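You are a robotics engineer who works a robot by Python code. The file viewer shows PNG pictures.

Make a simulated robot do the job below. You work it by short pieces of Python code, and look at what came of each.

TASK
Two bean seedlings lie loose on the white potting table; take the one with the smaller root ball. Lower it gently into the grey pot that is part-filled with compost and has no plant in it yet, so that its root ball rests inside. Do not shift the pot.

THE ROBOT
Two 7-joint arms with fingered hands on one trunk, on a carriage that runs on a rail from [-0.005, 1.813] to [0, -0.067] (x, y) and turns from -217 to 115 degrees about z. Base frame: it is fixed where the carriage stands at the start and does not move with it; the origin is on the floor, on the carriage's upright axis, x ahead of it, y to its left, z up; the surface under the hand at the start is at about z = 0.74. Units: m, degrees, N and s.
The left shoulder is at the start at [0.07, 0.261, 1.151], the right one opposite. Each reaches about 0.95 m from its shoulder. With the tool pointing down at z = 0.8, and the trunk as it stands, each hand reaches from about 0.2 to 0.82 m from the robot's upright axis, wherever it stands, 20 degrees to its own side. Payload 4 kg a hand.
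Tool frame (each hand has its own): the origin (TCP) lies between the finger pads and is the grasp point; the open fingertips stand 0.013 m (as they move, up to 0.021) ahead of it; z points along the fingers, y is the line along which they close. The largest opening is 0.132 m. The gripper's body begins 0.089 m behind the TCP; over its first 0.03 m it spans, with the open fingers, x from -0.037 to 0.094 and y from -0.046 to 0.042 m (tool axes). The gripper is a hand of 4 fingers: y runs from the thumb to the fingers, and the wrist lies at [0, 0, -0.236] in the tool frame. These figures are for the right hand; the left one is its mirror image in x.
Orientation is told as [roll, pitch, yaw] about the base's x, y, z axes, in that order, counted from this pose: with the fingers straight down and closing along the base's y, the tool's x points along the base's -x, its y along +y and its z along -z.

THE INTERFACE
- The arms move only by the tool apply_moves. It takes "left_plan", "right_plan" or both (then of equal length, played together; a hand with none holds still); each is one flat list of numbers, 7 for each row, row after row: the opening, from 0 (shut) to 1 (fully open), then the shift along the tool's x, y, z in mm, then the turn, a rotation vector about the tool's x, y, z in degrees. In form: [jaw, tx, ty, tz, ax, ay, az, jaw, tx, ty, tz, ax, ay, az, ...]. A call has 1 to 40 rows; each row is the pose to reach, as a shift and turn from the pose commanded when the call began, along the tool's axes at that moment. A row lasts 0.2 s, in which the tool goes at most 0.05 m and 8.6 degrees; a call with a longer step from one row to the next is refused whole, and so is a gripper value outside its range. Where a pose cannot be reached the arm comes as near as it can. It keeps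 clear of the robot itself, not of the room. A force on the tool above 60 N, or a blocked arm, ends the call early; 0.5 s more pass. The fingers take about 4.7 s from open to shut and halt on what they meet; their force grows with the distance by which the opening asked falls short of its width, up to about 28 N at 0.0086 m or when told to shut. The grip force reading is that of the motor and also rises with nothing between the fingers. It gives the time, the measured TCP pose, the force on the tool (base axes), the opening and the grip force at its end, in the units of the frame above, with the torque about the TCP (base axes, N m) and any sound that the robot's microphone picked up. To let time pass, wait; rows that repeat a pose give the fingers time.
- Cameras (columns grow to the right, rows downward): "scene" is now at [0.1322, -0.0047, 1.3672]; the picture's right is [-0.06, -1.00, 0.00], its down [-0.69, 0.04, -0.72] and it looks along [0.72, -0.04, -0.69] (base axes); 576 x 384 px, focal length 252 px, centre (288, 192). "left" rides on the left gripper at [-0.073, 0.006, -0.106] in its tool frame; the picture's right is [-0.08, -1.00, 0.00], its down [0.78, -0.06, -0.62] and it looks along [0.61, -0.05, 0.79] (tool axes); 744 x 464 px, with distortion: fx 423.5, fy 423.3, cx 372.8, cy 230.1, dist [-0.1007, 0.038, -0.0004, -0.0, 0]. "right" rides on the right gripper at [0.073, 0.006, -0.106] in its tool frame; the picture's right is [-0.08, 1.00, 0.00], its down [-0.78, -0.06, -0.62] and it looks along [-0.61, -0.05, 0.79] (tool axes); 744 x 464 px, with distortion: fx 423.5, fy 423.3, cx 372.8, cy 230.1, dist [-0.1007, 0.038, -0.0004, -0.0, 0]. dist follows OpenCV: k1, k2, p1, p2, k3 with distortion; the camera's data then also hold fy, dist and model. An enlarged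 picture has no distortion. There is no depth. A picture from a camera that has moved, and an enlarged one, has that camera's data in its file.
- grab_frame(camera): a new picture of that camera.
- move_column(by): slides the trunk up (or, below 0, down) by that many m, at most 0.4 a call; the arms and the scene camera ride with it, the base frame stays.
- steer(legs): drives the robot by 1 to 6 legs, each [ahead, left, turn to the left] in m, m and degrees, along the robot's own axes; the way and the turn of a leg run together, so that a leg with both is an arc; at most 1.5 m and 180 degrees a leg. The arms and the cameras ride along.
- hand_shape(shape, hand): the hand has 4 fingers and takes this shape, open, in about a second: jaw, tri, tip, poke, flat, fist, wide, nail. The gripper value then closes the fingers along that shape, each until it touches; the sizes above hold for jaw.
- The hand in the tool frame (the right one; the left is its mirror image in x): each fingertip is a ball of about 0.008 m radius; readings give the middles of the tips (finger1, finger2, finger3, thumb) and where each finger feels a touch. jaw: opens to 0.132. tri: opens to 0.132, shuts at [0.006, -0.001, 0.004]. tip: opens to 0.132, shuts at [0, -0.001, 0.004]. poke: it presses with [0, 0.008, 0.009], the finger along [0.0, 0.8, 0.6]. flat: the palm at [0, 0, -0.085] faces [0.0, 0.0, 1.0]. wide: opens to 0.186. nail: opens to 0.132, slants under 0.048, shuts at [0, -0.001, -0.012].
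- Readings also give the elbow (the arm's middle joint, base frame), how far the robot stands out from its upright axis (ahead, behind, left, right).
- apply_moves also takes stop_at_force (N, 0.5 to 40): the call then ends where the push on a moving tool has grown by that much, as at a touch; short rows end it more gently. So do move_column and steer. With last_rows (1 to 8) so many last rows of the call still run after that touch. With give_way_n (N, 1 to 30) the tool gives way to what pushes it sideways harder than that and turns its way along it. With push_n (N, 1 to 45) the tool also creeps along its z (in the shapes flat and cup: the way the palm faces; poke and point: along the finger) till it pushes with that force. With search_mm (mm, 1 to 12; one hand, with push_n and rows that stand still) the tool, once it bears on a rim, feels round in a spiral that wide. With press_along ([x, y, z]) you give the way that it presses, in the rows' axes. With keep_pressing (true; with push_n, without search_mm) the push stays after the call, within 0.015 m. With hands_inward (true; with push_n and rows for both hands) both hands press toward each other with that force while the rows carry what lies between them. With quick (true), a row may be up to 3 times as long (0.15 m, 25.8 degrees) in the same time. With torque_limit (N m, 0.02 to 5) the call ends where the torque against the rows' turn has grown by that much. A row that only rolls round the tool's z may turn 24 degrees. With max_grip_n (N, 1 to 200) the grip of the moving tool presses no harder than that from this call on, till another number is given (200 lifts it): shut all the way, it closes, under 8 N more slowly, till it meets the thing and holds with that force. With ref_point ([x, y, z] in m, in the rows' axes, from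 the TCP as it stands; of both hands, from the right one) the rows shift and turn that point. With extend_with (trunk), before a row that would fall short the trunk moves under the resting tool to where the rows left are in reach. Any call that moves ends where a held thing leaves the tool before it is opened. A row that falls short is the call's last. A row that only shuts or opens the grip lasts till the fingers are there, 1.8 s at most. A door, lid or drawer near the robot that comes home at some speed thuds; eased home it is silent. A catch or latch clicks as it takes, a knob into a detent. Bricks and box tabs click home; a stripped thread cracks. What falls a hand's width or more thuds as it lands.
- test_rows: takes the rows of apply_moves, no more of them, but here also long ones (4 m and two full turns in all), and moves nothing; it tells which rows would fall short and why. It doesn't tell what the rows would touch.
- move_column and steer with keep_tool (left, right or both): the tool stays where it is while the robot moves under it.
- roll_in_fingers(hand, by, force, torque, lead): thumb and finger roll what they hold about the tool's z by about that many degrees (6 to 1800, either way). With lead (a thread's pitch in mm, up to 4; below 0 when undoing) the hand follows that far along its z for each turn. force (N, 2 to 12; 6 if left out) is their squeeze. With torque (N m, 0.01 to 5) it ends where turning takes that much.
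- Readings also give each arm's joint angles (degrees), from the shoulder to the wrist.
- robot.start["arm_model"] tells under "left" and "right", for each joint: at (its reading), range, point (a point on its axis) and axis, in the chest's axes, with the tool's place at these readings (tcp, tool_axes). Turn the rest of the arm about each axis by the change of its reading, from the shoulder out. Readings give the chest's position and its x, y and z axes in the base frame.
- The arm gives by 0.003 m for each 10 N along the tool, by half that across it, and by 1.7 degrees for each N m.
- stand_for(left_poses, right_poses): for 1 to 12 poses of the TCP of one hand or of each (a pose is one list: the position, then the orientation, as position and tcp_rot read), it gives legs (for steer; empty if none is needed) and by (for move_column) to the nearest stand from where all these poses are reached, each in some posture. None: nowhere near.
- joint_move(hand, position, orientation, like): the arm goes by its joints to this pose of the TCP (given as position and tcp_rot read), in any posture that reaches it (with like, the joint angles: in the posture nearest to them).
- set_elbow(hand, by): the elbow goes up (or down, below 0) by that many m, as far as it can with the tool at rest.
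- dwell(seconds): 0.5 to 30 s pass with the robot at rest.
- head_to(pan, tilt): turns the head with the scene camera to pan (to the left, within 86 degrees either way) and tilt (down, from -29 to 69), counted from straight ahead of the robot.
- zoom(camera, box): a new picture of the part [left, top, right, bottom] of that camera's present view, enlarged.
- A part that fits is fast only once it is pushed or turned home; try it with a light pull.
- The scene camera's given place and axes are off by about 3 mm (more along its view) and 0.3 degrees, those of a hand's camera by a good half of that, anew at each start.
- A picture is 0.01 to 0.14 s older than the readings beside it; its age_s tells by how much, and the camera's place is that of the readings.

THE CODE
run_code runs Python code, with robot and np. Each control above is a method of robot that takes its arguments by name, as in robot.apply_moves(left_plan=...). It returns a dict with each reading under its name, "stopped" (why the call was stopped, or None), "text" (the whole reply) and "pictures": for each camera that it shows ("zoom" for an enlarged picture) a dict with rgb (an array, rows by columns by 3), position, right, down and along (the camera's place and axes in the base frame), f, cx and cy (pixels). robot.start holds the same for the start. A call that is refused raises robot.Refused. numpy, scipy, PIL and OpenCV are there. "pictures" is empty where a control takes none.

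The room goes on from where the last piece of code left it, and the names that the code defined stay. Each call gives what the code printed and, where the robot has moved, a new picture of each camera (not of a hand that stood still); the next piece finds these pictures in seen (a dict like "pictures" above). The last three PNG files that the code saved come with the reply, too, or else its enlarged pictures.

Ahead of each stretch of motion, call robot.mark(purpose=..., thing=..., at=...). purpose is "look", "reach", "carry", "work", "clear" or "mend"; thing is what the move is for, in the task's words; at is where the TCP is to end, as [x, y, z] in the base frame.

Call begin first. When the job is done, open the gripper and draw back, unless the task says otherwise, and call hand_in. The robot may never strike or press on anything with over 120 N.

Request:
begin()

```text
The code runs in /workdir/runs/start0.
clock: 0.0
left_position: [0.5874, 0.3227, 1.1123]
left_tcp_rot: [0.0, 0.0, 0.0]
left_ft_force: [-0.1, -0.3, -0.3]
left_torque: [0.03, -0.02, 0.0]
left_width: 0.1319
left_gripper_force: 0.0
left_shape: jaw
left_fingertips: [[-0.0228, 0.0743, 0.0056], [-0.0006, 0.0738, 0.0038], [0.023, 0.0741, 0.0049], [-0.0002, -0.0754, 0.0032]]
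left_joint angles: [99.9, 45.1, -72.8, 74.7, -89.4, 115.2, -59.2]
left_elbow: [0.3483, 0.5022, 1.2087]
right_position: [0.6012, -0.2944, 1.1287]
right_tcp_rot: [0.1, 0.1, -0.1]
right_ft_force: [-0.5, 0.0, 0.1]
right_torque: [0.01, -0.03, -0.01]
right_width: 0.1321
right_gripper_force: 0.1
right_shape: jaw
right_fingertips: [[0.0229, 0.0739, 0.0051], [-0.0004, 0.0741, 0.0048], [-0.0222, 0.074, 0.0058], [-0.0006, -0.0746, 0.0039]]
right_joint angles: [102.5, 40.2, -74.7, 70.1, -88.6, 115.2, 121.5]
right_elbow: [0.3653, -0.4779, 1.2241]
trunk travel left (down, up): [-0.628, 0.312]
robot x, y, heading: [-0.0018, 0.0009, 0.1]
stands out: [0.691, 0.218, 2.024, 0.555]
chest position: [-0.0015, -0.0006, 1.1505]
chest axes: [[1.0, 0.0, 0.0], [0.0, 1.0, 0.0], [0.0, 0.0, 1.0]]
head pan, tilt: [-3.3, 43.8]
at 0 s; pictures: scene, right, left
```

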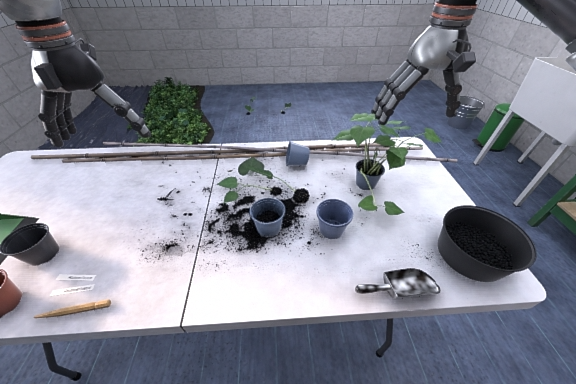

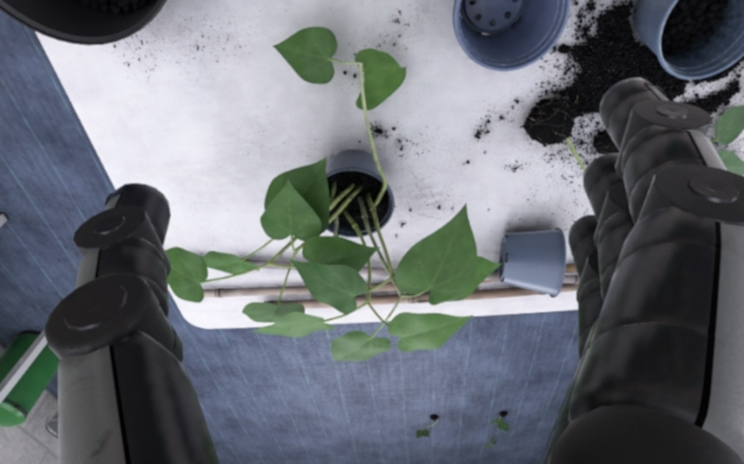

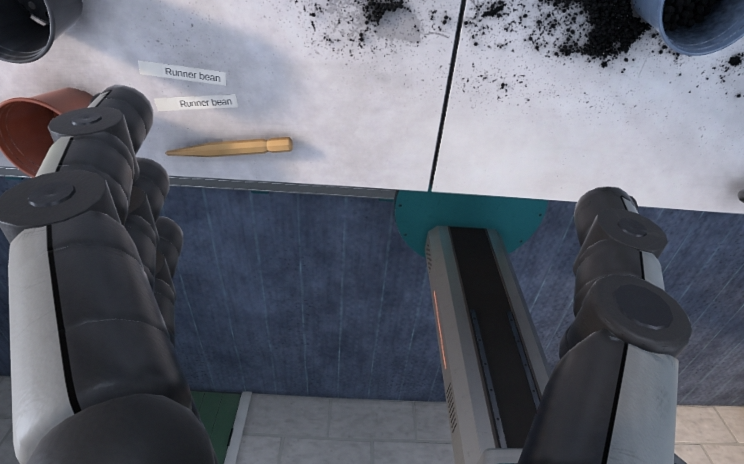

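```python
from PIL import Image
import cv2
print(robot.start.keys())
for k,v in robot.start['pictures'].items():
    print(k,{a:b for a,b in v.items() if a!='rgb'})
z1=robot.zoom(camera='scene',box=[200,130,380,250])
print(z1['text'])
print({a:b for a,b in z1['pictures']['zoom'].items() if a!='rgb'}, z1['pictures']['zoom']['rgb'].shape)
z2=robot.zoom(camera='scene',box=[215,150,320,220])
print(robot.start['arm_model'])
```

```text
dict_keys(['stopped', 'text', 'clock', 'left_position', 'left_tcp_rot', 'left_ft_force', 'left_torque', 'left_width', 'left_gripper_force', 'left_shape', 'left_fingertips', 'left_joint angles', 'left_elbow', 'right_position', 'right_tcp_rot', 'right_ft_force', 'right_torque', 'right_width', 'right_gripper_force', 'right_shape', 'right_fingertips', 'right_joint angles', 'right_elbow', 'trunk travel left (down, up)', 'robot x, y, heading', 'stands out', 'chest position', 'chest axes', 'head pan, tilt', 'pictures', 'arm_model'])
scene {'position': array([ 0.1322, -0.0047,  1.3672]), 'right': array([-0.0574, -0.9984,  0.    ]), 'down': array([-0.6911,  0.0397, -0.7217]), 'along': array([ 0.7205, -0.0414, -0.6923]), 'f': 252.4, 'cx': 288.0, 'cy': 192.0, 'age_s': 0.083}
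right {'position': array([ 0.5292, -0.2879,  1.2342]), 'right': array([ 7.840e-02,  9.969e-01, -5.000e-04]), 'down': array([ 0.7843, -0.0613,  0.6175]), 'along': array([ 0.6155, -0.0487, -0.7866]), 'f': 423.5, 'cx': 372.8, 'cy': 230.1, 'fy': 423.3, 'dist': array([-0.1007,  0.038 , -0.0004, -0.    ,  0.    ]), 'model': 'radial', 'age_s': 0.091}
left {'position': array([0.6614, 0.3273, 1.2192]), 'right': array([ 0.0777, -0.9969,  0.0011]), 'down': array([-0.7865, -0.0607,  0.6146]), 'along': array([-0.6127, -0.0486, -0.7888]), 'f': 423.5, 'cx': 372.8, 'cy': 230.1, 'fy': 423.3, 'dist': array([-0.1007,  0.038 , -0.0004, -0.    ,  0.    ]), 'model': 'radial', 'age_s': 0.092}
3.20 times; it has an f, cx and cy of its own
{'position': array([ 0.1322, -0.0047,  1.3672]), 'right': array([-0.0574, -0.9984,  0.    ]), 'down': array([-0.6911,  0.0397, -0.7217]), 'along': array([ 0.7205, -0.0414, -0.6923]), 'f': 807.8, 'cx': 281.6, 'cy': 198.4, 'age_s': 0.083} (384, 576, 3)
{'left': {'at': [99.9, 45.1, -72.8, 74.7, -89.39, 115.16, -59.15], 'range': [[-66.0, 170.0], [-23.0, 147.0], [-147.0, 147.0], [2.0, 144.0], [-164.0, 164.0], [-115.0, 115.0], [-172.0, 172.0]], 'point': [[0.07, 0.1879, 0.0], [0.07, 0.261, 0.0], [0.1477, 0.3402, 0.0136], [0.3484, 0.5038, 0.058], [0.4465, 0.4818, 0.1032], [0.588, 0.322, 0.1988], [0.588, 0.322, 0.1438]], 'axis': [[0.0, -1.0, 0.0], [-0.1719, 0.0, 0.9851], [-0.6954, -0.7083, -0.1213], [0.3706, -0.2087, -0.905], [-0.7774, 0.4635, -0.4252], [0.5122, 0.8589, -0.0001], [0.0, 0.0001, 1.0]], 'slides': [False, False, False, False, False, False, False], 'tcp': [0.588, 0.322, -0.0376], 'tool_axes': [[-1.0, -0.0007, 0.0], [-0.0007, 1.0, -0.0001], [0.0, -0.0001, -1.0]]}, 'right': {'at': [102.47, 40.2, -74.67, 70.1, -88.64, 115.16, 121.49], 'range': [[-66.0, 170.0],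 [-23.0, 147.0], [-147.0, 147.0], [2.0, 144.0], [-164.0, 164.0], [-115.0, 115.0], [-172.0, 172.0]], 'point': [[0.07, -0.188, 0.0], [0.07, -0.2611, 0.0], [0.1534, -0.3332, 0.0184], [0.3651, -0.4785, 0.0737], [0.4628, -0.4554, 0.1194], [0.6024, -0.2939, 0.2149], [0.6024, -0.2939, 0.1599]], 'axis': [[0.0, -1.0, 0.0], [0.2159, 0.0, -0.9764], [0.7457, -0.6455, 0.1649], [-0.3748, -0.2019, 0.9048], [0.7718, 0.4729, 0.4252], [-0.5225, 0.8527, 0.0001], [0.0, 0.0001, -1.0]], 'slides': [False, False, False, False, False, False, False], 'tcp': [0.6024, -0.2939, -0.0214], 'tool_axes': [[-1.0, -0.0001, 0.0], [-0.0001, 1.0, 0.0001], [0.0, 0.0001, -1.0]]}}
at 0 s; pictures: 002_zoom.png, 003_zoom.png
```

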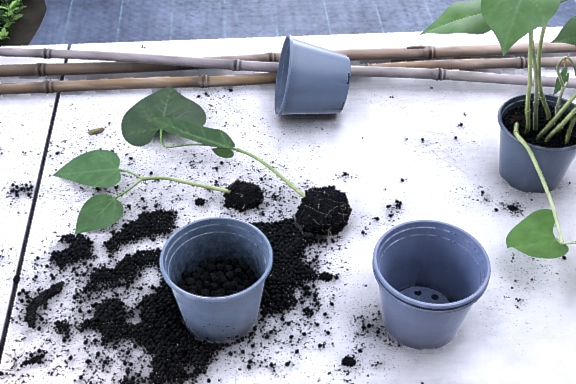

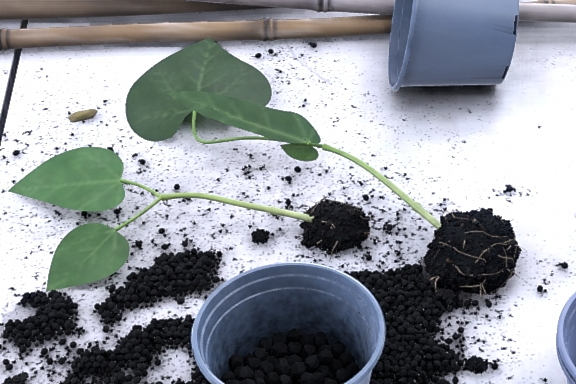

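```python
def ray(p,u,v):
    if 'dist' in p and p.get('dist') is not None:
        K=np.array([[p['f'],0,p['cx']],[0,p.get('fy',p['f']),p['cy']],[0,0,1]])
        x,y=cv2.undistortPoints(np.array([[[u,v]]],float),K,np.array(p['dist'],float))[0,0]
    else:
        x=(u-p['cx'])/p['f'];y=(v-p['cy'])/p['f']
    d=np.array(p['right'])*x+np.array(p['down'])*y+np.array(p['along'])
    return np.array(p['position']),d/np.linalg.norm(d)
def onz(p,u,v,z):
    o,d=ray(p,u,v); return o+d*(z-o[2])/d[2]
def tri(*rs):
    A=np.zeros((3,3));b=np.zeros(3)
    for o,d in rs:
        M=np.eye(3)-np.outer(d,d);A+=M;b+=M@o
    x=np.linalg.solve(A,b)
    return x,[np.linalg.norm(np.cross(x-o,d)) for o,d in rs]
def proj(p,X):
    X=np.atleast_2d(X)-p['position']
    c=np.stack([X@p['right'],X@p['down'],X@p['along']],1)
    x=c[:,0]/c[:,2];y=c[:,1]/c[:,2]
    if 'dist' in p and p.get('dist') is not None:
        k1,k2,p1,p2,k3=p['dist'];r2=x*x+y*y;s=1+k1*r2+k2*r2*r2
        x,y=x*s+2*p1*x*y,y*s+p1*(r2+2*y*y)
    return np.stack([p['f']*x+p['cx'],p.get('fy',p['f'])*y+p['cy']],1)
np.set_printoptions(precision=4,suppress=True)
Z1=z1['pictures']['zoom'];Z2=z2['pictures']['zoom']
Z3=robot.zoom(camera='scene',box=[230,178,326,242])['pictures']['zoom']
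Z4=robot.zoom(camera='right',box=[490,0,744,170])['pictures']['zoom']
Z5=robot.zoom(camera='left',box=[560,0,744,115])['pictures']['zoom']
```

```text
at 0 s; pictures: 004_zoom.png, 005_zoom.png, 006_zoom.png
```

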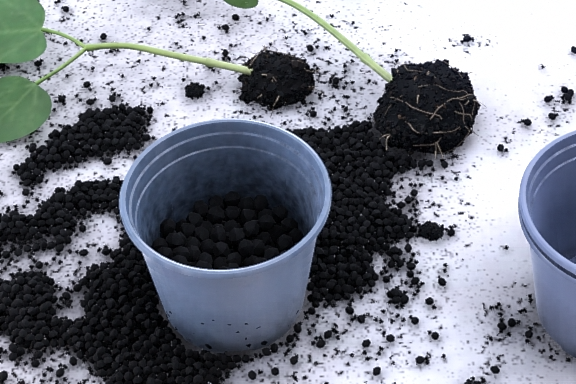

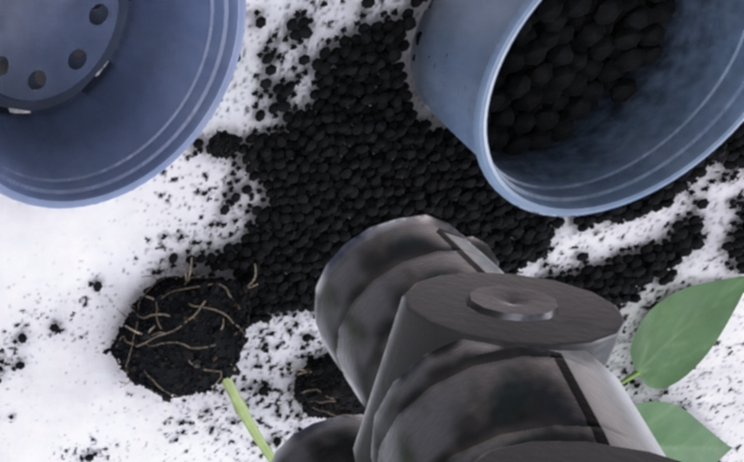

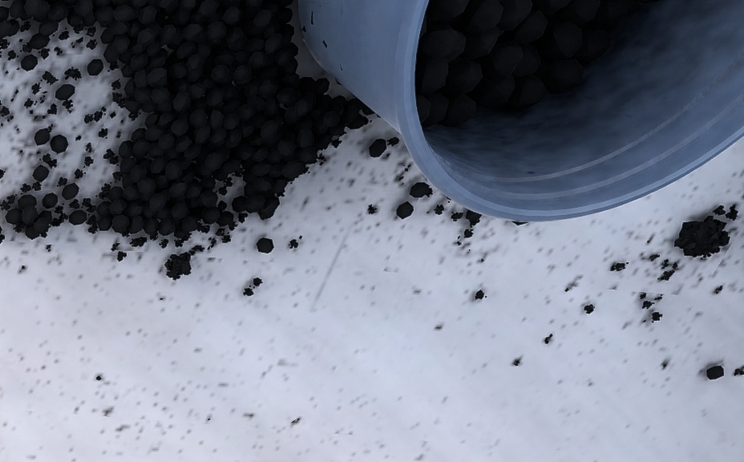

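```python
from scipy.optimize import least_squares
print('crumb1',tri(ray(Z1,348,361),ray(Z5,703,237)))
print('crumb2',tri(ray(Z3,431,231),ray(Z4,224,144)))
print('bigball',tri(ray(Z3,427,106),ray(Z4,178,335)))
print('bigstem',tri(ray(Z3,390,78),ray(Z4,227,380)))
print('leafbase',tri(ray(Z2,116,229),ray(Z4,637,374)))
print('leaftip',tri(ray(Z2,48,290),ray(Z4,748,278)))
rim3=[(120,200),(127,170),(150,142),(185,125),(225,119),(270,125),(305,143),(326,170),(331,195),(323,223),(296,254),(260,271),(220,277),(180,272),(145,253),(126,227)]
rim4=[(475,125),(481,165),(505,200),(560,216),(620,206),(680,176),(740,125),(488,72),(522,5)]
rim5=[(395,70),(400,130),(430,182),(480,212),(540,221),(600,211),(670,182),(740,139),(405,10)]
def res(q,sets):
    r=[]
    for P,pts in sets:
        for u,v in pts:
            X=onz(P,u,v,q[2]); r.append(np.hypot(X[0]-q[0],X[1]-q[1])-q[3])
    return r
s=least_squares(res,[0.6,0.03,0.82,0.05],args=([(Z3,rim3),(Z4,rim4),(Z5,rim5)],));print(s.x,np.abs(s.fun).max())
for nm,(u,v) in dict(ball=(336,226),stem0=(310,218),stem1=(260,207),stem2=(200,196),fork=(161,197),l1=(122,181),l1tip=(8,191),l2=(116,229),l2tip=(48,290),bl=(302,230),br=(370,230),bt=(336,200),bb=(336,253)).items():
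    print(nm,onz(Z2,u,v,0.74),onz(Z2,u,v,0.755),onz(Z2,u,v,0.77))
Z6=robot.zoom(camera='scene',box=[235,170,295,210])['pictures']['zoom']
```

```text
crumb1 (array([ 0.5658, -0.0934,  0.7417]), [np.float64(0.0033026064959341466), np.float64(0.003302606495933989)])
crumb2 (array([ 0.6704, -0.0803,  0.7375]), [np.float64(0.0010874339383279592), np.float64(0.0010874339383278634)])
bigball (array([ 0.7565, -0.0869,  0.7467]), [np.float64(0.00030806689646952466), np.float64(0.0003080668964697305)])
bigstem (array([ 0.7752, -0.0648,  0.7559]), [np.float64(0.002600344191631205), np.float64(0.002600344191631079)])
leafbase (array([0.7936, 0.1436, 0.7456]), [np.float64(0.0020278195560837465), np.float64(0.0020278195560837287)])
leaftip (array([0.7522, 0.1844, 0.7342]), [np.float64(0.0021666099641847658), np.float64(0.002166609964184666)])
[0.6317 0.0252 0.8194 0.0512] 0.00453487085065659
ball [ 0.7915 -0.0002  0.74  ] [ 0.7758 -0.0003  0.755 ] [ 0.76   -0.0004  0.77  ]
stem0 [0.8002 0.0168 0.74  ] [0.7842 0.0163 0.755 ] [0.7682 0.0158 0.77  ]
stem1 [0.8128 0.0499 0.74  ] [0.7965 0.0486 0.755 ] [0.7802 0.0473 0.77  ]
stem2 [0.826  0.0903 0.74  ] [0.8094 0.088  0.755 ] [0.7928 0.0858 0.77  ]
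fork [0.8265 0.1164 0.74  ] [0.8099 0.1135 0.755 ] [0.7933 0.1106 0.77  ]
l1 [0.8442 0.1439 0.74  ] [0.8272 0.1404 0.755 ] [0.8102 0.1368 0.77  ]
l1tip [0.8384 0.2198 0.74  ] [0.8216 0.2144 0.755 ] [0.8047 0.2091 0.77  ]
l2 [0.797  0.1437 0.74  ] [0.7811 0.1402 0.755 ] [0.7652 0.1366 0.77  ]
l2tip [0.7438 0.1812 0.74  ] [0.7292 0.1768 0.755 ] [0.7145 0.1723 0.77  ]
bl [0.789  0.0221 0.74  ] [0.7733 0.0215 0.755 ] [0.7576 0.0208 0.77  ]
br [ 0.7865 -0.0223  0.74  ] [ 0.7708 -0.0219  0.755 ] [ 0.7552 -0.0215  0.77  ]
bt [ 0.8168 -0.0008  0.74  ] [ 0.8004 -0.0009  0.755 ] [ 0.784 -0.001  0.77 ]
bb [0.7664 0.0004 0.74  ] [0.7512 0.0003 0.755 ] [0.736  0.0002 0.77  ]
at 0 s; pictures: 007_zoom.png
```

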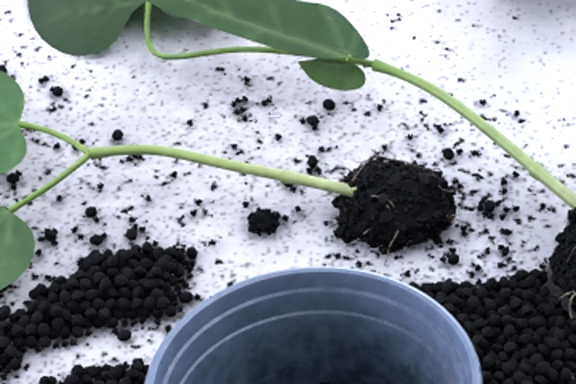

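```python
POT=s.x.copy()
Z7=robot.zoom(camera='scene',box=[238,195,298,239])['pictures']['zoom']
H1=robot.zoom(camera='scene',box=[10,30,175,150])['pictures']['zoom']
H2=robot.zoom(camera='scene',box=[350,10,515,130])['pictures']['zoom']
for z in [0.75,0.76,0.77,0.78,0.79]:
    out=[]
    for P,pts in [(Z3,[(228,197),(180,214),(285,212)]),(Z4,[(520,152),(600,118),(655,65)]),(Z5,[(450,126),(540,102),(620,50)])]:
        for u,v in pts:
            X=onz(P,u,v,z); out.append(np.hypot(*(X[:2]-POT[:2])))
    print(z,np.array(out))
for u,v in [(230,354),(180,338),(290,328)]:
    X=onz(Z3,u,v,0.74);print(X,np.hypot(*(X[:2]-POT[:2])))
```

```text
0.75 [0.0578 0.0554 0.0525 0.053  0.0611 0.0645 0.047  0.0566 0.0638]
0.76 [0.0487 0.0476 0.0452 0.0479 0.0535 0.0564 0.0424 0.0499 0.0561]
0.77 [0.0397 0.0402 0.0385 0.0435 0.046  0.0483 0.0385 0.0433 0.0484]
0.78 [0.0306 0.0336 0.0329 0.04   0.0388 0.0402 0.0356 0.0372 0.0408]
0.79 [0.0216 0.0282 0.0289 0.0378 0.0319 0.032  0.034  0.0317 0.0333]
[0.5919 0.0285 0.74  ] 0.039843382951930455
[0.6033 0.0539 0.74  ] 0.040341519836288545
[ 0.6064 -0.0022  0.74  ] 0.037207535847872245
at 0 s; pictures: 008_zoom.png, 009_zoom.png, 010_zoom.png
```

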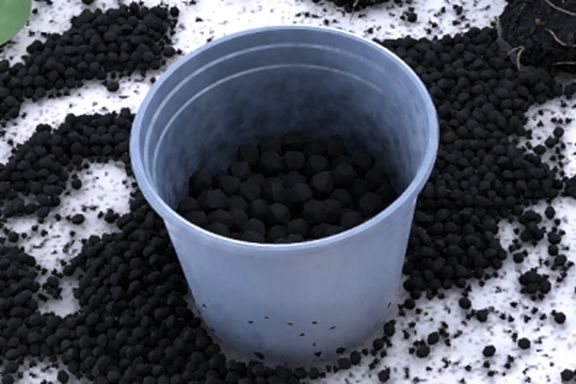

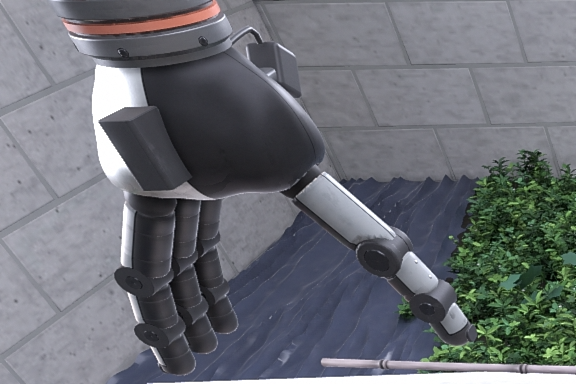

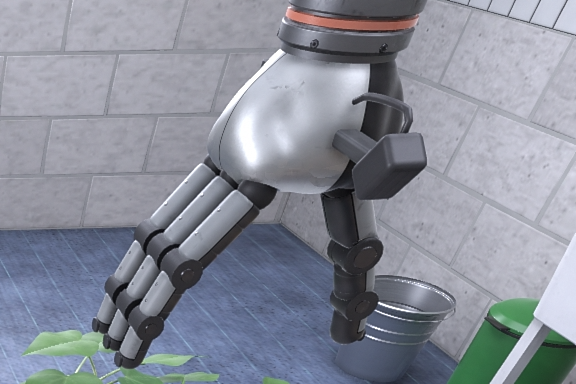

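```python
from scipy.spatial.transform import Rotation as Ro, Slerp
R0=np.diag([-1.,1,-1])
def Rof(rpy): return Ro.from_euler('xyz',rpy,degrees=True).as_matrix()@R0
def rpy(R): return Ro.from_matrix(R@R0.T).as_euler('xyz',degrees=True)
pick=[0.80,0.062,0.76,0,0,70]
for place in ([0.66,0.025,0.85,0,-65,0],[0.655,0.04,0.85,0,-65,30]):
    print(Rof(place[3:]))
    r=robot.stand_for(left_poses=[pick,[0.80,0.062,0.86,0,0,70],place]);print(r['text'])
AM=robot.start['arm_model']['left']
def fk(q,heading=0,chest=np.array([0,0,1.1505])):
    R=np.eye(3);t=np.zeros(3);pts=[]
    for i in range(7):
        p=np.array(AM['point'][i]);a=np.array(AM['axis'][i]);a/=np.linalg.norm(a)
        pts.append(R@p+t)
        Ri=Ro.from_rotvec(a*np.radians(q[i]-AM['at'][i])).as_matrix()
        t=t+R@(p-Ri@p);R=R@Ri
    H=Ro.from_euler('z',heading,degrees=True).as_matrix()
    return H@(R@np.array(AM['tcp'])+t)+chest,H@R@np.array(AM['tool_axes']).T,np.array(pts)@H.T+chest
def ik(pose,heading,q0):
    lo,hi=np.array(AM['range']).T
    def f(q):
        p,R,_=fk(q,heading)
        return np.r_[(p-pose[:3])*1000,Ro.from_matrix(R@Rof(pose[3:]).T).as_rotvec()*300,(q-q0)*0.01]
    s=least_squares(f,np.clip(q0,lo+.1,hi-.1),bounds=(lo,hi));return s.x,np.abs(s.fun[:6]).max(),fk(s.x,heading)[2][3]
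for h in (-20,-25,-30,-35):
    q,e,el=ik(pick,h,np.array(AM['at']));print(h,q.round(),round(e,2),el)
    for yaw in (-20,0,20,40):
        q2,e,el=ik([0.632+0.028*np.cos(np.radians(yaw)),0.025+0.028*np.sin(np.radians(yaw)),0.85,0,-65,yaw],h,q);print('   ',yaw,q2.round(),round(e,2),el)
```

```text
[[-0.4226  0.      0.9063]
 [ 0.      1.      0.    ]
 [-0.9063  0.     -0.4226]]
legs: [[0.0, 0.0, -60.0]]
by: 0.0
[[-0.366  -0.5     0.7849]
 [-0.2113  0.866   0.4532]
 [-0.9063  0.     -0.4226]]
legs: [[0.0, 0.0, -60.0]]
by: 0.0
-20 [  74.   25.  -78.   29. -102.   80.    4.] 0.0 [0.5179 0.2254 1.0604]
    -20 [ 113.   21. -147.  122. -164.   73.   49.] 12.87 [0.5117 0.2138 1.2625]
    0 [  90.   35. -117.  118. -164.   93.   27.] 0.0 [0.5218 0.2933 1.1381]
    20 [  86.   28. -110.  108. -154.  108.   33.] 0.0 [0.5266 0.2449 1.1152]
    40 [  87.   19. -112.   93. -139.  115.   44.] 0.0 [0.5265 0.189  1.1225]
-25 [  72.   35.  -77.   40. -101.   80.    9.] 0.0 [0.5334 0.2504 1.0577]
    -20 [ 113.   29. -147.  126. -164.   76.   46.] 15.55 [0.5321 0.2204 1.2564]
    0 [  92.   41. -120.  122. -164.   96.   31.] 0.0 [0.54   0.282  1.1456]
    20 [  84.   35. -108.  113. -156.  112.   33.] 0.0 [0.5431 0.2453 1.1069]
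    40 [  90.   25. -116.   97. -135.  115.   49.] 0.0 [0.5462 0.1771 1.1354]
-30 [  70.   45.  -77.   49. -100.   80.   13.] 0.0 [0.5459 0.2664 1.0596]
    -20 [ 113.   37. -147.  130. -164.   79.   42.] 18.34 [0.55   0.2296 1.2483]
    0 [  94.   46. -124.  126. -164.   98.   34.] 0.0 [0.557  0.2679 1.1544]
    20 [  82.   42. -106.  117. -158.  114.   34.] 0.0 [0.5579 0.2441 1.1004]
    40 [  92.   30. -120.  101. -133.  115.   53.] 0.0 [0.5641 0.1649 1.1457]
-35 [ 68.  54. -78.  55. -97.  78.  15.] 0.0 [0.5566 0.2767 1.0668]
    -20 [ 115.   47. -147.  133. -164.   81.   37.] 21.0 [0.5638 0.2444 1.2373]
    0 [  98.   51. -130.  130. -164.   99.   38.] 0.0 [0.5727 0.2506 1.1648]
    20 [  85.   48. -111.  121. -155.  115.   39.] 0.0 [0.5752 0.2287 1.1147]
    40 [  94.   36. -123.  106. -130.  115.   57.] 0.0 [0.5804 0.1529 1.154 ]
at 0 s; pictures: scene
```

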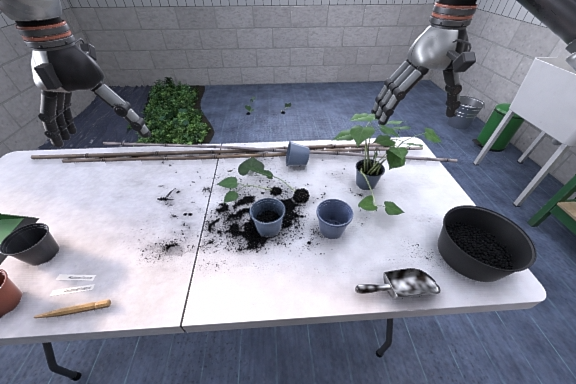

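```python
def rel(p0,Ra,p,R,jaw):
    return [float(jaw)]+list(Ra.T@(np.array(p)-p0)*1000)+list(Ro.from_matrix(Ra.T@R).as_rotvec(degrees=True))
p0=np.array(robot.start['left_position']);Ra=Rof(robot.start['left_tcp_rot'])
for h,ry in ((-25,0),(-30,0),(-40,0.15)):
    H=Ro.from_euler('z',-h,degrees=True).as_matrix()
    for yaw,th in ((-10,65),(10,65),(25,65)):
        c,sn=np.cos(np.radians(yaw)),np.sin(np.radians(yaw))
        W=[[0.80,0.062,0.86,0,0,70],pick,[0.80,0.062,0.84,0,-5,70],[0.632+0.022*c,0.025+0.022*sn,0.93,0,-th,yaw],[0.632+0.022*c,0.025+0.022*sn,0.845,0,-th,yaw],[0.632-0.02*c,0.025-0.02*sn,0.88,0,-th,yaw]]
        rows=sum([rel(p0,Ra,H@(np.array(w[:3])-[0,ry,0]),H@Rof(w[3:]),0.3) for w in W],[])
        r=robot.test_rows(left_plan=rows);print(h,ry,yaw,th,r['text'])
```

```text
-25 0 -10 65 every row is in reach
left fingertips at the last pose, as now bent (base frame): [[0.538, 0.359, 0.899], [0.529, 0.356, 0.879], [0.519, 0.354, 0.858], [0.567, 0.211, 0.879]]
-25 0 10 65 every row is in reach
left fingertips at the last pose, as now bent (base frame): [[0.516, 0.346, 0.899], [0.508, 0.341, 0.879], [0.5, 0.335, 0.858], [0.593, 0.217, 0.879]]
-25 0 25 65 every row is in reach
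left fingertips at the last pose, as now bent (base frame): [[0.502, 0.332, 0.899], [0.496, 0.325, 0.879], [0.49, 0.317, 0.858], [0.611, 0.228, 0.879]]
-30 0 -10 65 every row is in reach
left fingertips at the last pose, as now bent (base frame): [[0.505, 0.404, 0.899], [0.495, 0.401, 0.879], [0.486, 0.398, 0.858], [0.546, 0.26, 0.879]]
-30 0 10 65 every row is in reach
left fingertips at the last pose, as now bent (base frame): [[0.483, 0.39, 0.899], [0.476, 0.384, 0.879], [0.468, 0.377, 0.858], [0.572, 0.268, 0.879]]
-30 0 25 65 every row is in reach
left fingertips at the last pose, as now bent (base frame): [[0.471, 0.375, 0.899], [0.466, 0.367, 0.879], [0.46, 0.359, 0.858], [0.588, 0.28, 0.879]]
-40 0.15 -10 65 every row is in reach
left fingertips at the last pose, as now bent (base frame): [[0.523, 0.371, 0.899], [0.515, 0.366, 0.879], [0.506, 0.361, 0.858], [0.589, 0.236, 0.879]]
-40 0.15 10 65 every row is in reach
left fingertips at the last pose, as now bent (base frame): [[0.505, 0.353, 0.899], [0.498, 0.345, 0.879], [0.492, 0.338, 0.858], [0.613, 0.248, 0.879]]
-40 0.15 25 65 every row is in reach
left fingertips at the last pose, as now bent (base frame): [[0.496, 0.336, 0.899], [0.491, 0.327, 0.879], [0.487, 0.318, 0.858], [0.627, 0.263, 0.879]]
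at 0 s; pictures: scene
```

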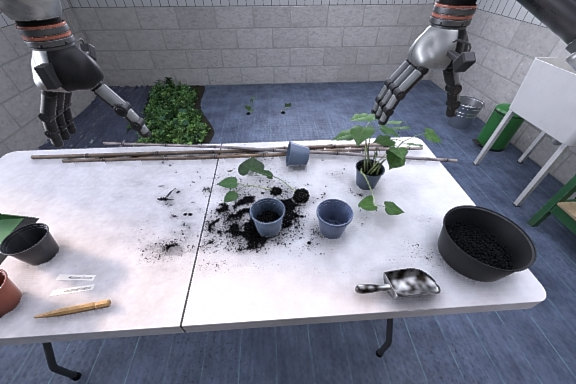

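```python
THING='bean seedling with the smaller root ball'
robot.mark(purpose='reach',thing=THING,at=[0.80,0.062,0.76])
r=robot.steer(legs=[[0,0,-27]]);print(r['text'])
```

```text
clock: 1.6
left_position: [0.6699, 0.0147, 1.1142]
left_tcp_rot: [0.2, 0.0, -27.2]
left_ft_force: [0.2, -0.3, -0.4]
left_torque: [0.04, -0.02, -0.02]
left_width: 0.1319
left_gripper_force: 0.0
left_shape: jaw
left_fingertips: [[-0.0228, 0.0743, 0.0056], [-0.0006, 0.0738, 0.0038], [0.023, 0.0741, 0.0049], [-0.0002, -0.0754, 0.0032]]
left_joint angles: [99.9, 45.0, -72.9, 74.6, -89.4, 115.3, -59.2]
left_elbow: [0.541, 0.289, 1.2095]
right_position: [0.4006, -0.5381, 1.1287]
right_tcp_rot: [0.2, -0.1, -27.3]
right_ft_force: [0.0, 0.5, 0.2]
right_torque: [0.0, -0.04, -0.02]
right_width: 0.1321
right_gripper_force: 0.1
right_shape: jaw
right_fingertips: [[0.0229, 0.0739, 0.0051], [-0.0004, 0.0741, 0.0048], [-0.0222, 0.074, 0.0058], [-0.0006, -0.0746, 0.0039]]
right_joint angles: [102.4, 40.3, -74.6, 70.2, -88.6, 115.1, 121.5]
right_elbow: [0.1054, -0.5936, 1.226]
trunk travel left (down, up): [-0.628, 0.312]
robot x, y, heading: [0.0009, 0.0032, -27.1]
stands out: [0.69, 1.04, 1.852, 0.556]
chest position: [0.0009, -0.0012, 1.1508]
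chest axes: [[0.8887, -0.4585, 0.0], [0.4585, 0.8887, 0.0012], [-0.0006, -0.001, 1.0]]
head pan, tilt: [-3.3, 43.8]
at 2 s; pictures: scene, right, left
```

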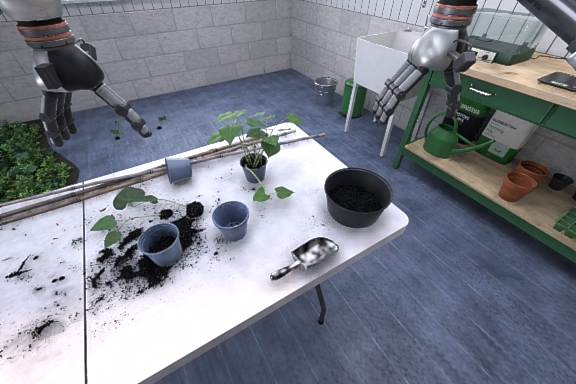

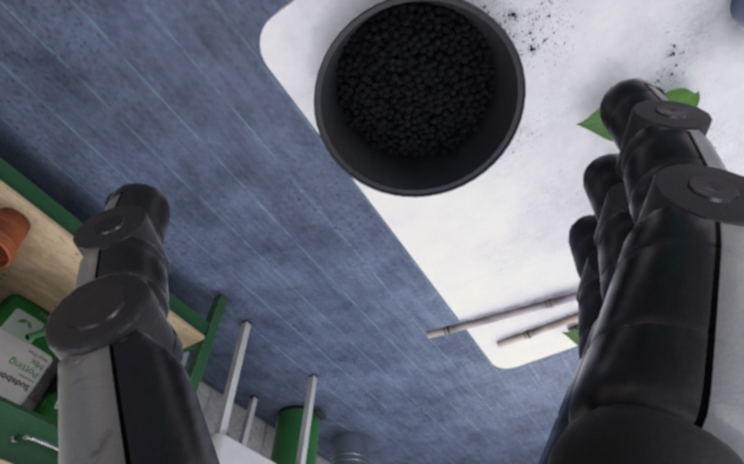

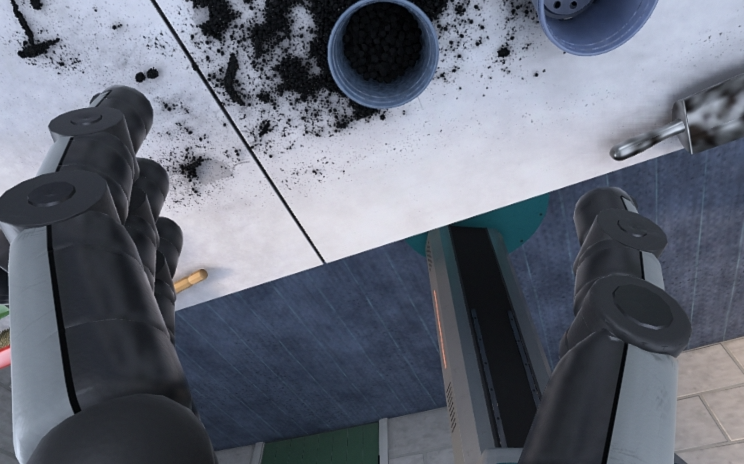

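```python
last=r
L1=robot.zoom(camera='left',box=[290,0,480,118])['pictures']['zoom']
S1=robot.zoom(camera='scene',box=[85,185,205,270])['pictures']['zoom']
```

```text
at 2 s; pictures: 026_zoom.png, 027_zoom.png
```

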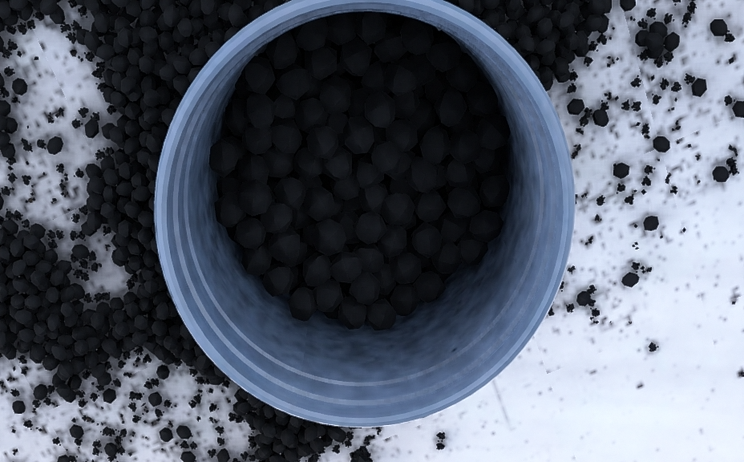

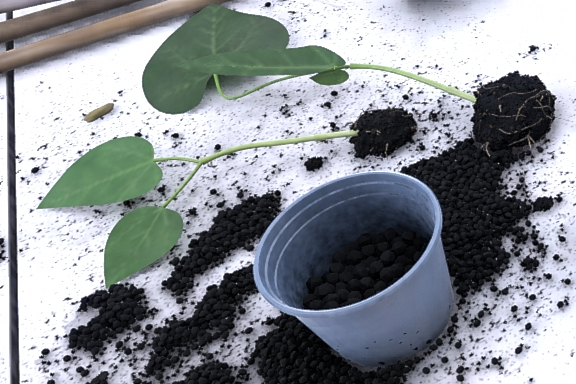

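```python
rimL1=[(154,200),(165,140),(205,68),(255,20),(450,3),(510,48),(555,115),(575,200),(563,280),(520,353),(450,407),(360,428),(280,412),(210,362),(168,290)]
s=least_squares(res,POT,args=([(Z3,rim3),(Z4,rim4),(Z5,rim5),(L1,rimL1)],));print(s.x,np.abs(s.fun).max())
s=least_squares(res,POT,args=([(Z5,rim5),(L1,rimL1)],));print(s.x,np.abs(s.fun).max())
cmd=dict(p=np.array(last['left_position']),R=Rof(last['left_tcp_rot']),jaw=1.0)
def ease(n,a=0.25):
    t=np.linspace(0,1,2001);v=np.minimum(1,np.minimum(t,1-t)/a);c=np.cumsum(v);c/=c[-1]
    return np.interp(np.arange(1,n+1)/n,t,c)
def line(p,R,jaw,n,a=0.25):
    sl=Slerp([0,1],Ro.from_matrix([cmd['R'],R]))
    return [(cmd['p']+(np.array(p)-cmd['p'])*u,sl(min(u,1)).as_matrix(),cmd['jaw']+(jaw-cmd['jaw'])*(i+1)/n) for i,u in enumerate(ease(n,a))]
def rows_of(path): return [float(x) for p,R,j in path for x in rel(cmd['p'],cmd['R'],p,R,np.clip(j,0,1))]
def show(r): print('stopped:',r['stopped']);print('\n'.join(l for l in r['text'].split('\n') if not l.startswith('right_')))
def go(path,**kw):
    global last
    r=robot.apply_moves(left_plan=rows_of(path),**kw);last=r
    if r['stopped']: cmd.update(p=np.array(r['left_position']),R=Rof(r['left_tcp_rot']),jaw=path[-1][2])
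    else: cmd.update(p=np.array(path[-1][0]),R=path[-1][1],jaw=path[-1][2])
    show(r);return r
path=line([0.80,0.06,0.85],Rof([0,0,71]),0.25,18)
t=robot.test_rows(left_plan=rows_of(path));print(t['text'])
if t['text'].startswith('every row'):
    robot.mark(purpose='reach',thing=THING,at=[0.80,0.06,0.76])
    go(path)
```

```text
[0.6318 0.0242 0.8193 0.0513] 0.004093957654334915
[0.6331 0.0221 0.8213 0.0509] 0.0011706818876806996
every row is in reach
left fingertips at the last pose, as now bent (base frame): [[0.737, 0.107, 0.844], [0.73, 0.086, 0.844], [0.722, 0.064, 0.844], [0.872, 0.037, 0.844]]
stopped: None
clock: 5.7
left_position: [0.7987, 0.0599, 0.849]
left_tcp_rot: [0.1, 0.2, 70.6]
left_ft_force: [-0.6, 0.5, 0.7]
left_torque: [0.0, 0.01, 0.04]
left_width: 0.034
left_gripper_force: 7.2
left_shape: jaw
left_fingertips: [[-0.0232, 0.0242, 0.0056], [0.0003, 0.0243, 0.0045], [0.0232, 0.0254, 0.0058], [0.0004, -0.0248, 0.0029]]
left_joint angles: [84.2, 43.5, -90.4, 50.5, -90.3, 84.0, 15.0]
left_elbow: [0.5484, 0.2746, 1.121]
left joints allow a turn about the tool's z of: [180.0, -150.0]
trunk travel left (down, up): [-0.628, 0.312]
robot x, y, heading: [0.0008, 0.0032, -27.1]
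stands out: [0.75, 1.042, 1.851, 0.554]
chest position: [-0.0011, 0.0007, 1.1502]
chest axes: [[0.8884, -0.459, 0.0001], [0.459, 0.8884, 0.0], [-0.0001, 0.0, 1.0]]
head pan, tilt: [-3.3, 43.8]
at 6 s; pictures: scene, left
```

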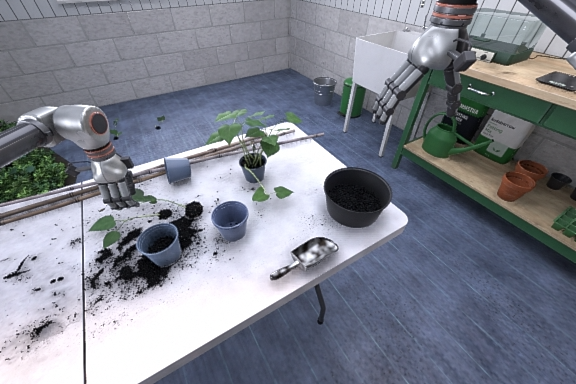

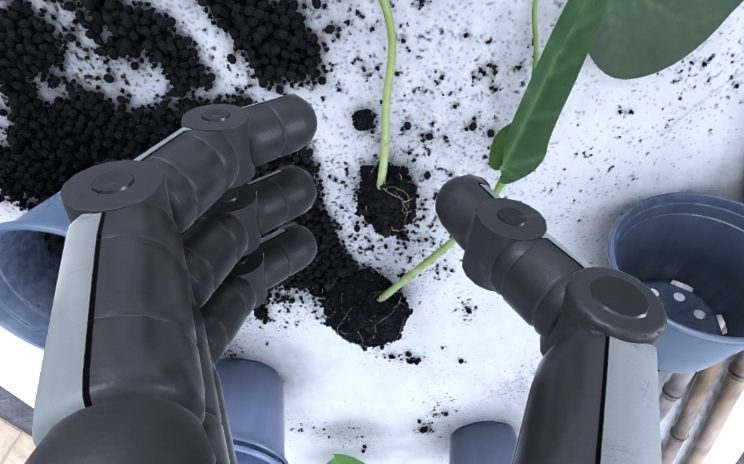

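```python
LA=seen['left']
L2=robot.zoom(camera='left',box=[220,0,620,250])['pictures']['zoom']
S2=robot.zoom(camera='scene',box=[110,190,185,240])['pictures']['zoom']
S2b=robot.zoom(camera='scene',box=[70,145,220,245])['pictures']['zoom']
```

```text
at 6 s; pictures: 031_zoom.png, 032_zoom.png, 033_zoom.png
```

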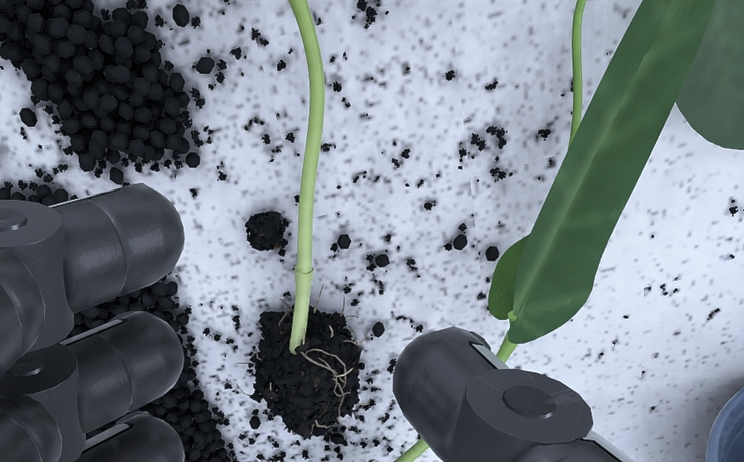

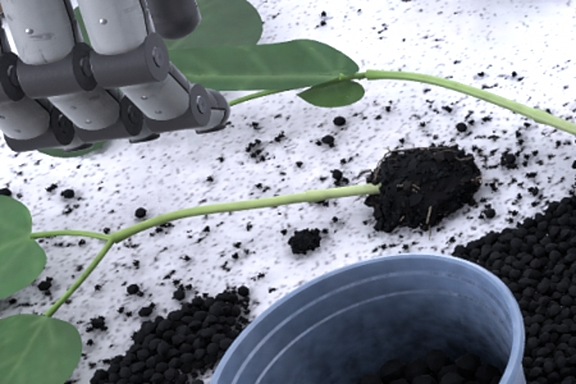

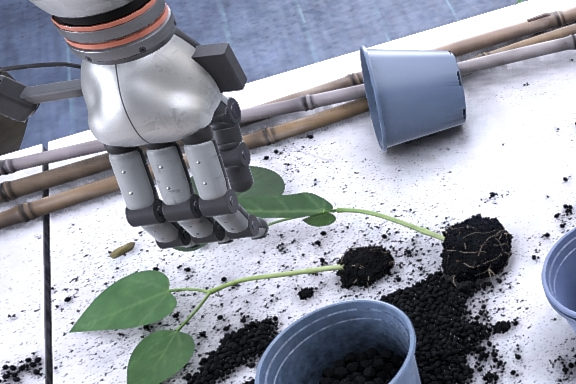

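```python
pairs=dict(clump=((267,231),(305,241)),c1=((492,253),(339,121)),c2=((460,241),(328,141)),c3=((382,260),(337,174)),base=((297,350),(378,188)),node2=((513,316),(355,77)))
for k,(a,b) in pairs.items():
    X,e=tri(ray(L2,*a),ray(S2,*b));print(k,X,round(e[0],4), 'on table',onz(L2,*a,0.742),proj(S2,onz(L2,*a,0.742))-b)
def green(P):
    im=P['rgb'].astype(float);return (im[...,1]-im[...,2])>20
gL,gS=green(L2),green(S2)
cl=[];cs=[]
for v in range(5,350,10):
    xs=np.nonzero(gL[v,270:340])[0]+270
    if len(xs): cl.append((xs.mean(),v,len(xs)))
for u in range(115,378,4):
    ys=np.nonzero(gS[170:250,u])[0]+170
    if len(ys): cs.append((u,ys.mean(),len(ys)))
cs=np.array(cs)
def stem3d(off):
    out=[]
    for u,v,w in cl:
        zs=np.arange(0.73,0.80,0.0002);Xs=np.array([onz(L2,u,v,z) for z in zs]);q=proj(S2,Xs)-off
        e=np.abs(q[:,1]-np.interp(q[:,0],cs[:,0],cs[:,1]));i=e.argmin()
        out.append(np.r_[Xs[i],w*((Xs[i]-L2['position'])@L2['along'])/L2['f']])
    return np.array(out)
print(stem3d(np.zeros(2)))
p=np.array(last['left_position']);R=Rof(last['left_tcp_rot'])
tips=np.array(last['left_fingertips'])@R.T+p
print(tips,proj(LA,tips),proj(S2,tips))
```

```text
clump [0.7879 0.0482 0.741 ] 0.0046 on table [0.7899 0.0441 0.742 ] [[ 16.3999 -17.4113]]
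c1 [0.8519 0.0243 0.7426] 0.0044 on table [0.8546 0.0196 0.742 ] [[ 15.445  -15.6352]]
c2 [0.8431 0.0304 0.7416] 0.0047 on table [0.8455 0.0261 0.742 ] [[ 14.8303 -17.4028]]
c3 [0.8195 0.0304 0.7422] 0.0044 on table [0.8216 0.026  0.742 ] [[ 16.111  -15.5431]]
base [0.7881 0.0146 0.7556] 0.005 on table [0.7883 0.001  0.742 ] [[51.2046 -1.5911]]
node2 [0.8533 0.0116 0.7614] 0.0034 on table [ 0.8592 -0.0043  0.742 ] [[53.6309  2.2221]]
[[0.8139 0.1014 0.7536 0.004 ]
 [0.8142 0.0991 0.7534 0.0038]
 [0.8145 0.0967 0.7526 0.0036]
 [0.8146 0.0944 0.7526 0.0039]
 [0.8147 0.092  0.7522 0.0037]
 [0.8146 0.0896 0.7516 0.0037]
 [0.8145 0.0871 0.7508 0.0038]
 [0.8142 0.0846 0.7504 0.0038]
 [0.8138 0.0822 0.75   0.0036]
 [0.8132 0.0797 0.7496 0.0036]
 [0.8127 0.0772 0.7492 0.0037]
 [0.812  0.0748 0.749  0.004 ]
 [0.8111 0.0724 0.749  0.004 ]
 [0.8103 0.0699 0.749  0.004 ]
 [0.8094 0.0674 0.7488 0.0041]
 [0.8084 0.0649 0.7488 0.0038]
 [0.8072 0.0625 0.749  0.0038]
 [0.8063 0.0598 0.749  0.0039]
 [0.8054 0.0572 0.749  0.0039]
 [0.8044 0.0546 0.7492 0.0039]
 [0.8035 0.0518 0.7492 0.004 ]
 [0.8027 0.0488 0.7488 0.004 ]
 [0.8019 0.046  0.749  0.0038]
 [0.801  0.0428 0.7484 0.0041]
 [0.8002 0.0396 0.748  0.0041]
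 [0.7993 0.0364 0.7478 0.0039]
 [0.7984 0.0333 0.7478 0.0042]
 [0.7977 0.0298 0.7472 0.0052]
 [0.7965 0.0265 0.747  0.0046]
 [0.7954 0.0231 0.7468 0.004 ]
 [0.7942 0.0191 0.7456 0.0044]
 [0.7928 0.0153 0.7448 0.0048]
 [0.7915 0.0112 0.7438 0.0049]
 [0.7897 0.0076 0.7434 0.0039]
 [0.7878 0.004  0.7432 0.0027]]
[[0.7836 0.0898 0.8434]
 [0.7757 0.0677 0.8445]
 [0.767  0.0464 0.8433]
 [0.822  0.0513 0.8461]] [[291.9803 125.174 ]
 [293.6354 197.3105]
 [293.3479 250.3   ]
 [450.9214 210.666 ]] [[ 92.3671 106.364 ]
 [158.4985  95.465 ]
 [224.528   91.2156]
 [188.1381   3.6084]]
at 6 s; pictures: none, as the robot has not moved
```

```python
for zt in (0.738,0.740,0.742):
    off=np.mean([proj(S2,onz(L2,*pairs[k][0],zt+0.001))[0]-pairs[k][1] for k in ('c1','c2','c3')],0)
    st=stem3d(off);print(zt,off);print(st[::4])
off=np.array([15.7,-16.5])
im=cv2.resize(S2['rgb'],None,fx=2,fy=2,interpolation=cv2.INTER_CUBIC).copy()
for X,q in zip(tips,proj(S2,tips)-off):
    rad=0.008*S2['f']/((X-S2['position'])@S2['along'])
    cv2.circle(im,tuple(int(a) for a in q*2),int(rad*2),(255,0,0),1)
Image.fromarray(im).save('a.png')
im=LA['rgb'].copy()
for X,q in zip(tips,proj(LA,tips)):
    rad=0.008*LA['f']/((X-LA['position'])@LA['along'])
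    cv2.circle(im,tuple(int(a) for a in q),int(rad),(255,0,0),1)
Image.fromarray(im).save('b.png')
LS=r['pictures']['left'] if 'left' in r['pictures'] else None
print(LS['position'],tri(ray(Z5,703,237),ray(LS,503.5,51)))
```

```text
0.738 [ 21.4621 -13.2985]
[[0.814  0.1017 0.7558 0.004 ]
 [0.8147 0.0927 0.7558 0.0036]
 [0.8139 0.0836 0.7558 0.0035]
 [0.8114 0.0744 0.7558 0.0039]
 [0.8076 0.0648 0.7558 0.0037]
 [0.8039 0.0543 0.7556 0.0038]
 [0.8008 0.0425 0.7546 0.004 ]
 [0.7972 0.0298 0.7536 0.0045]
 [0.7927 0.0167 0.7534 0.0046]]
0.74 [ 17.4665 -15.2265]
[[0.814  0.102  0.7576 0.0039]
 [0.8147 0.0931 0.7574 0.0036]
 [0.814  0.084  0.7574 0.0035]
 [0.8114 0.0748 0.7572 0.0038]
 [0.8077 0.0653 0.7574 0.0037]
 [0.804  0.0549 0.757  0.0038]
 [0.8009 0.0433 0.7562 0.004 ]
 [0.7974 0.0307 0.7552 0.0044]
 [0.7929 0.0177 0.755  0.0046]]
0.742 [ 13.4532 -17.1631]
[[0.8141 0.1023 0.7594 0.0039]
 [0.8148 0.0934 0.7592 0.0036]
 [0.814  0.0844 0.759  0.0034]
 [0.8115 0.0752 0.7588 0.0038]
 [0.8078 0.0658 0.759  0.0037]
 [0.8041 0.0554 0.7584 0.0038]
 [0.8011 0.044  0.7578 0.0039]
 [0.7975 0.0315 0.7568 0.0044]
 [0.7931 0.0186 0.7566 0.0046]]
Traceback (most recent call last):
  File "code12", line 16, in <module>
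    print(LS['position'],tri(ray(Z5,703,237),ray(LS,503.5,51)))
          ~~^^^^^^^^^^^^
TypeError: 'NoneType' object is not subscriptable
at 6 s; pictures: a.png, b.png
```

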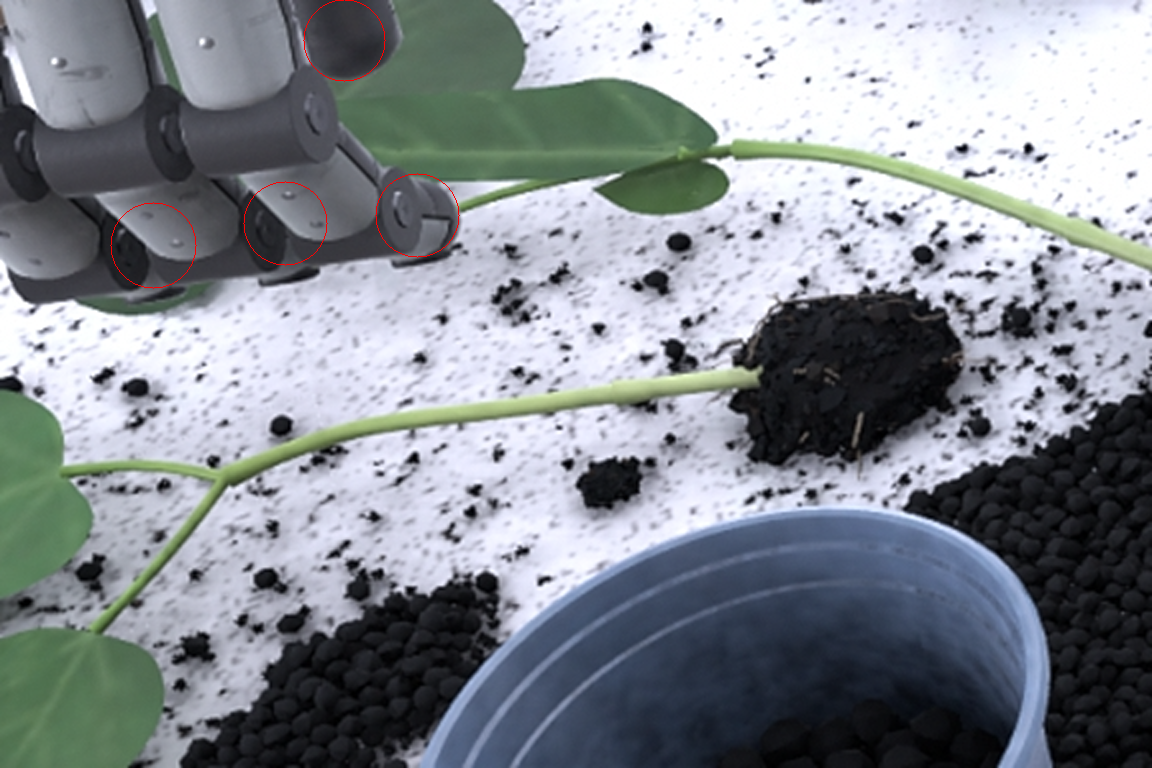

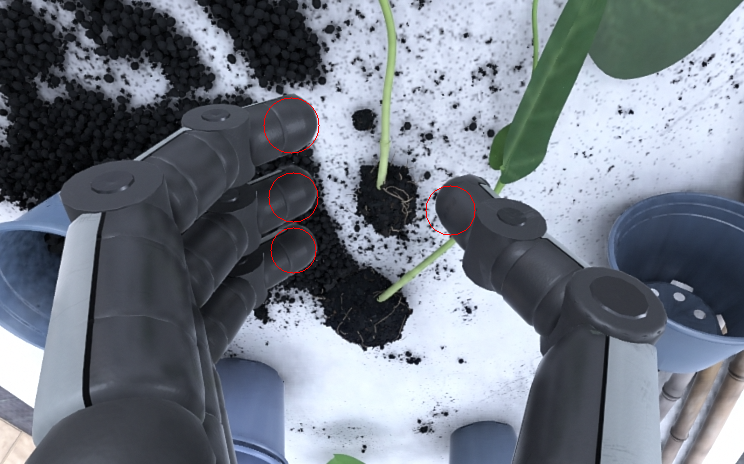

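```python
def ontool(P,u,v,ax,val,p,R):
    o,d=ray(P,u,v);o=R.T@(o-p);d=R.T@d;return o+d*(val-o[ax])/d[ax]
for nm,uv,x in (('tDIP',(511,217),-0.011),('tDIPout',(546,222),-0.011),('tPIP',(618,294),-0.012),('tPIPout',(666,312),-0.011),('fDIP',(214,116),-0.034),('fPIP',(112,182),-0.034),('fPIPout',(62,195),-0.034)):
    print(nm,ontool(LA,*uv,0,x,p,R))
gp=np.array([0.808,0.066,0.7605]);gR=Rof([0,0,73])
edgeS=np.array([(190,89),(230,90),(280,89),(320,83),(355,75)])
for uv in ((528,240),(568,150),(600,75)):
    zs=np.arange(0.74,0.82,0.0005);Xs=np.array([onz(L2,*uv,z) for z in zs]);q=proj(S2,Xs)-off
    i=np.abs(q[:,1]-np.interp(q[:,0],edgeS[:,0],edgeS[:,1])).argmin();print(Xs[i],q[i],'in grasp frame',gR.T@(Xs[i]-gp))
for uv in ((254,370),(361,370),(310,437),(308,372)): print(onz(L2,*uv,0.755))
```

```text
tDIP [-0.011  -0.0363 -0.0148]
tDIPout [-0.011  -0.0457 -0.016 ]
tPIP [-0.012  -0.0531 -0.0428]
tPIPout [-0.011  -0.0631 -0.0467]
fDIP [-0.034   0.0382 -0.0157]
fPIP [-0.034   0.0471 -0.0449]
fPIPout [-0.034   0.0531 -0.0496]
[0.8603 0.0331 0.765 ] [284.5095  88.5878] in grasp frame [ 0.0161 -0.0596 -0.0045]
[0.871  0.0555 0.7665] [224.1339  89.8398] in grasp frame [-0.0084 -0.0633 -0.006 ]
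[0.8775 0.0725 0.77  ] [176.4156  89.0738] in grasp frame [-0.0265 -0.0646 -0.0095]
[0.7749 0.0053 0.755 ]
[ 0.8081 -0.0035  0.755 ]
[ 0.7858 -0.0263  0.755 ]
[0.7915 0.0001 0.755 ]
at 6 s; pictures: none, as the robot has not moved
```

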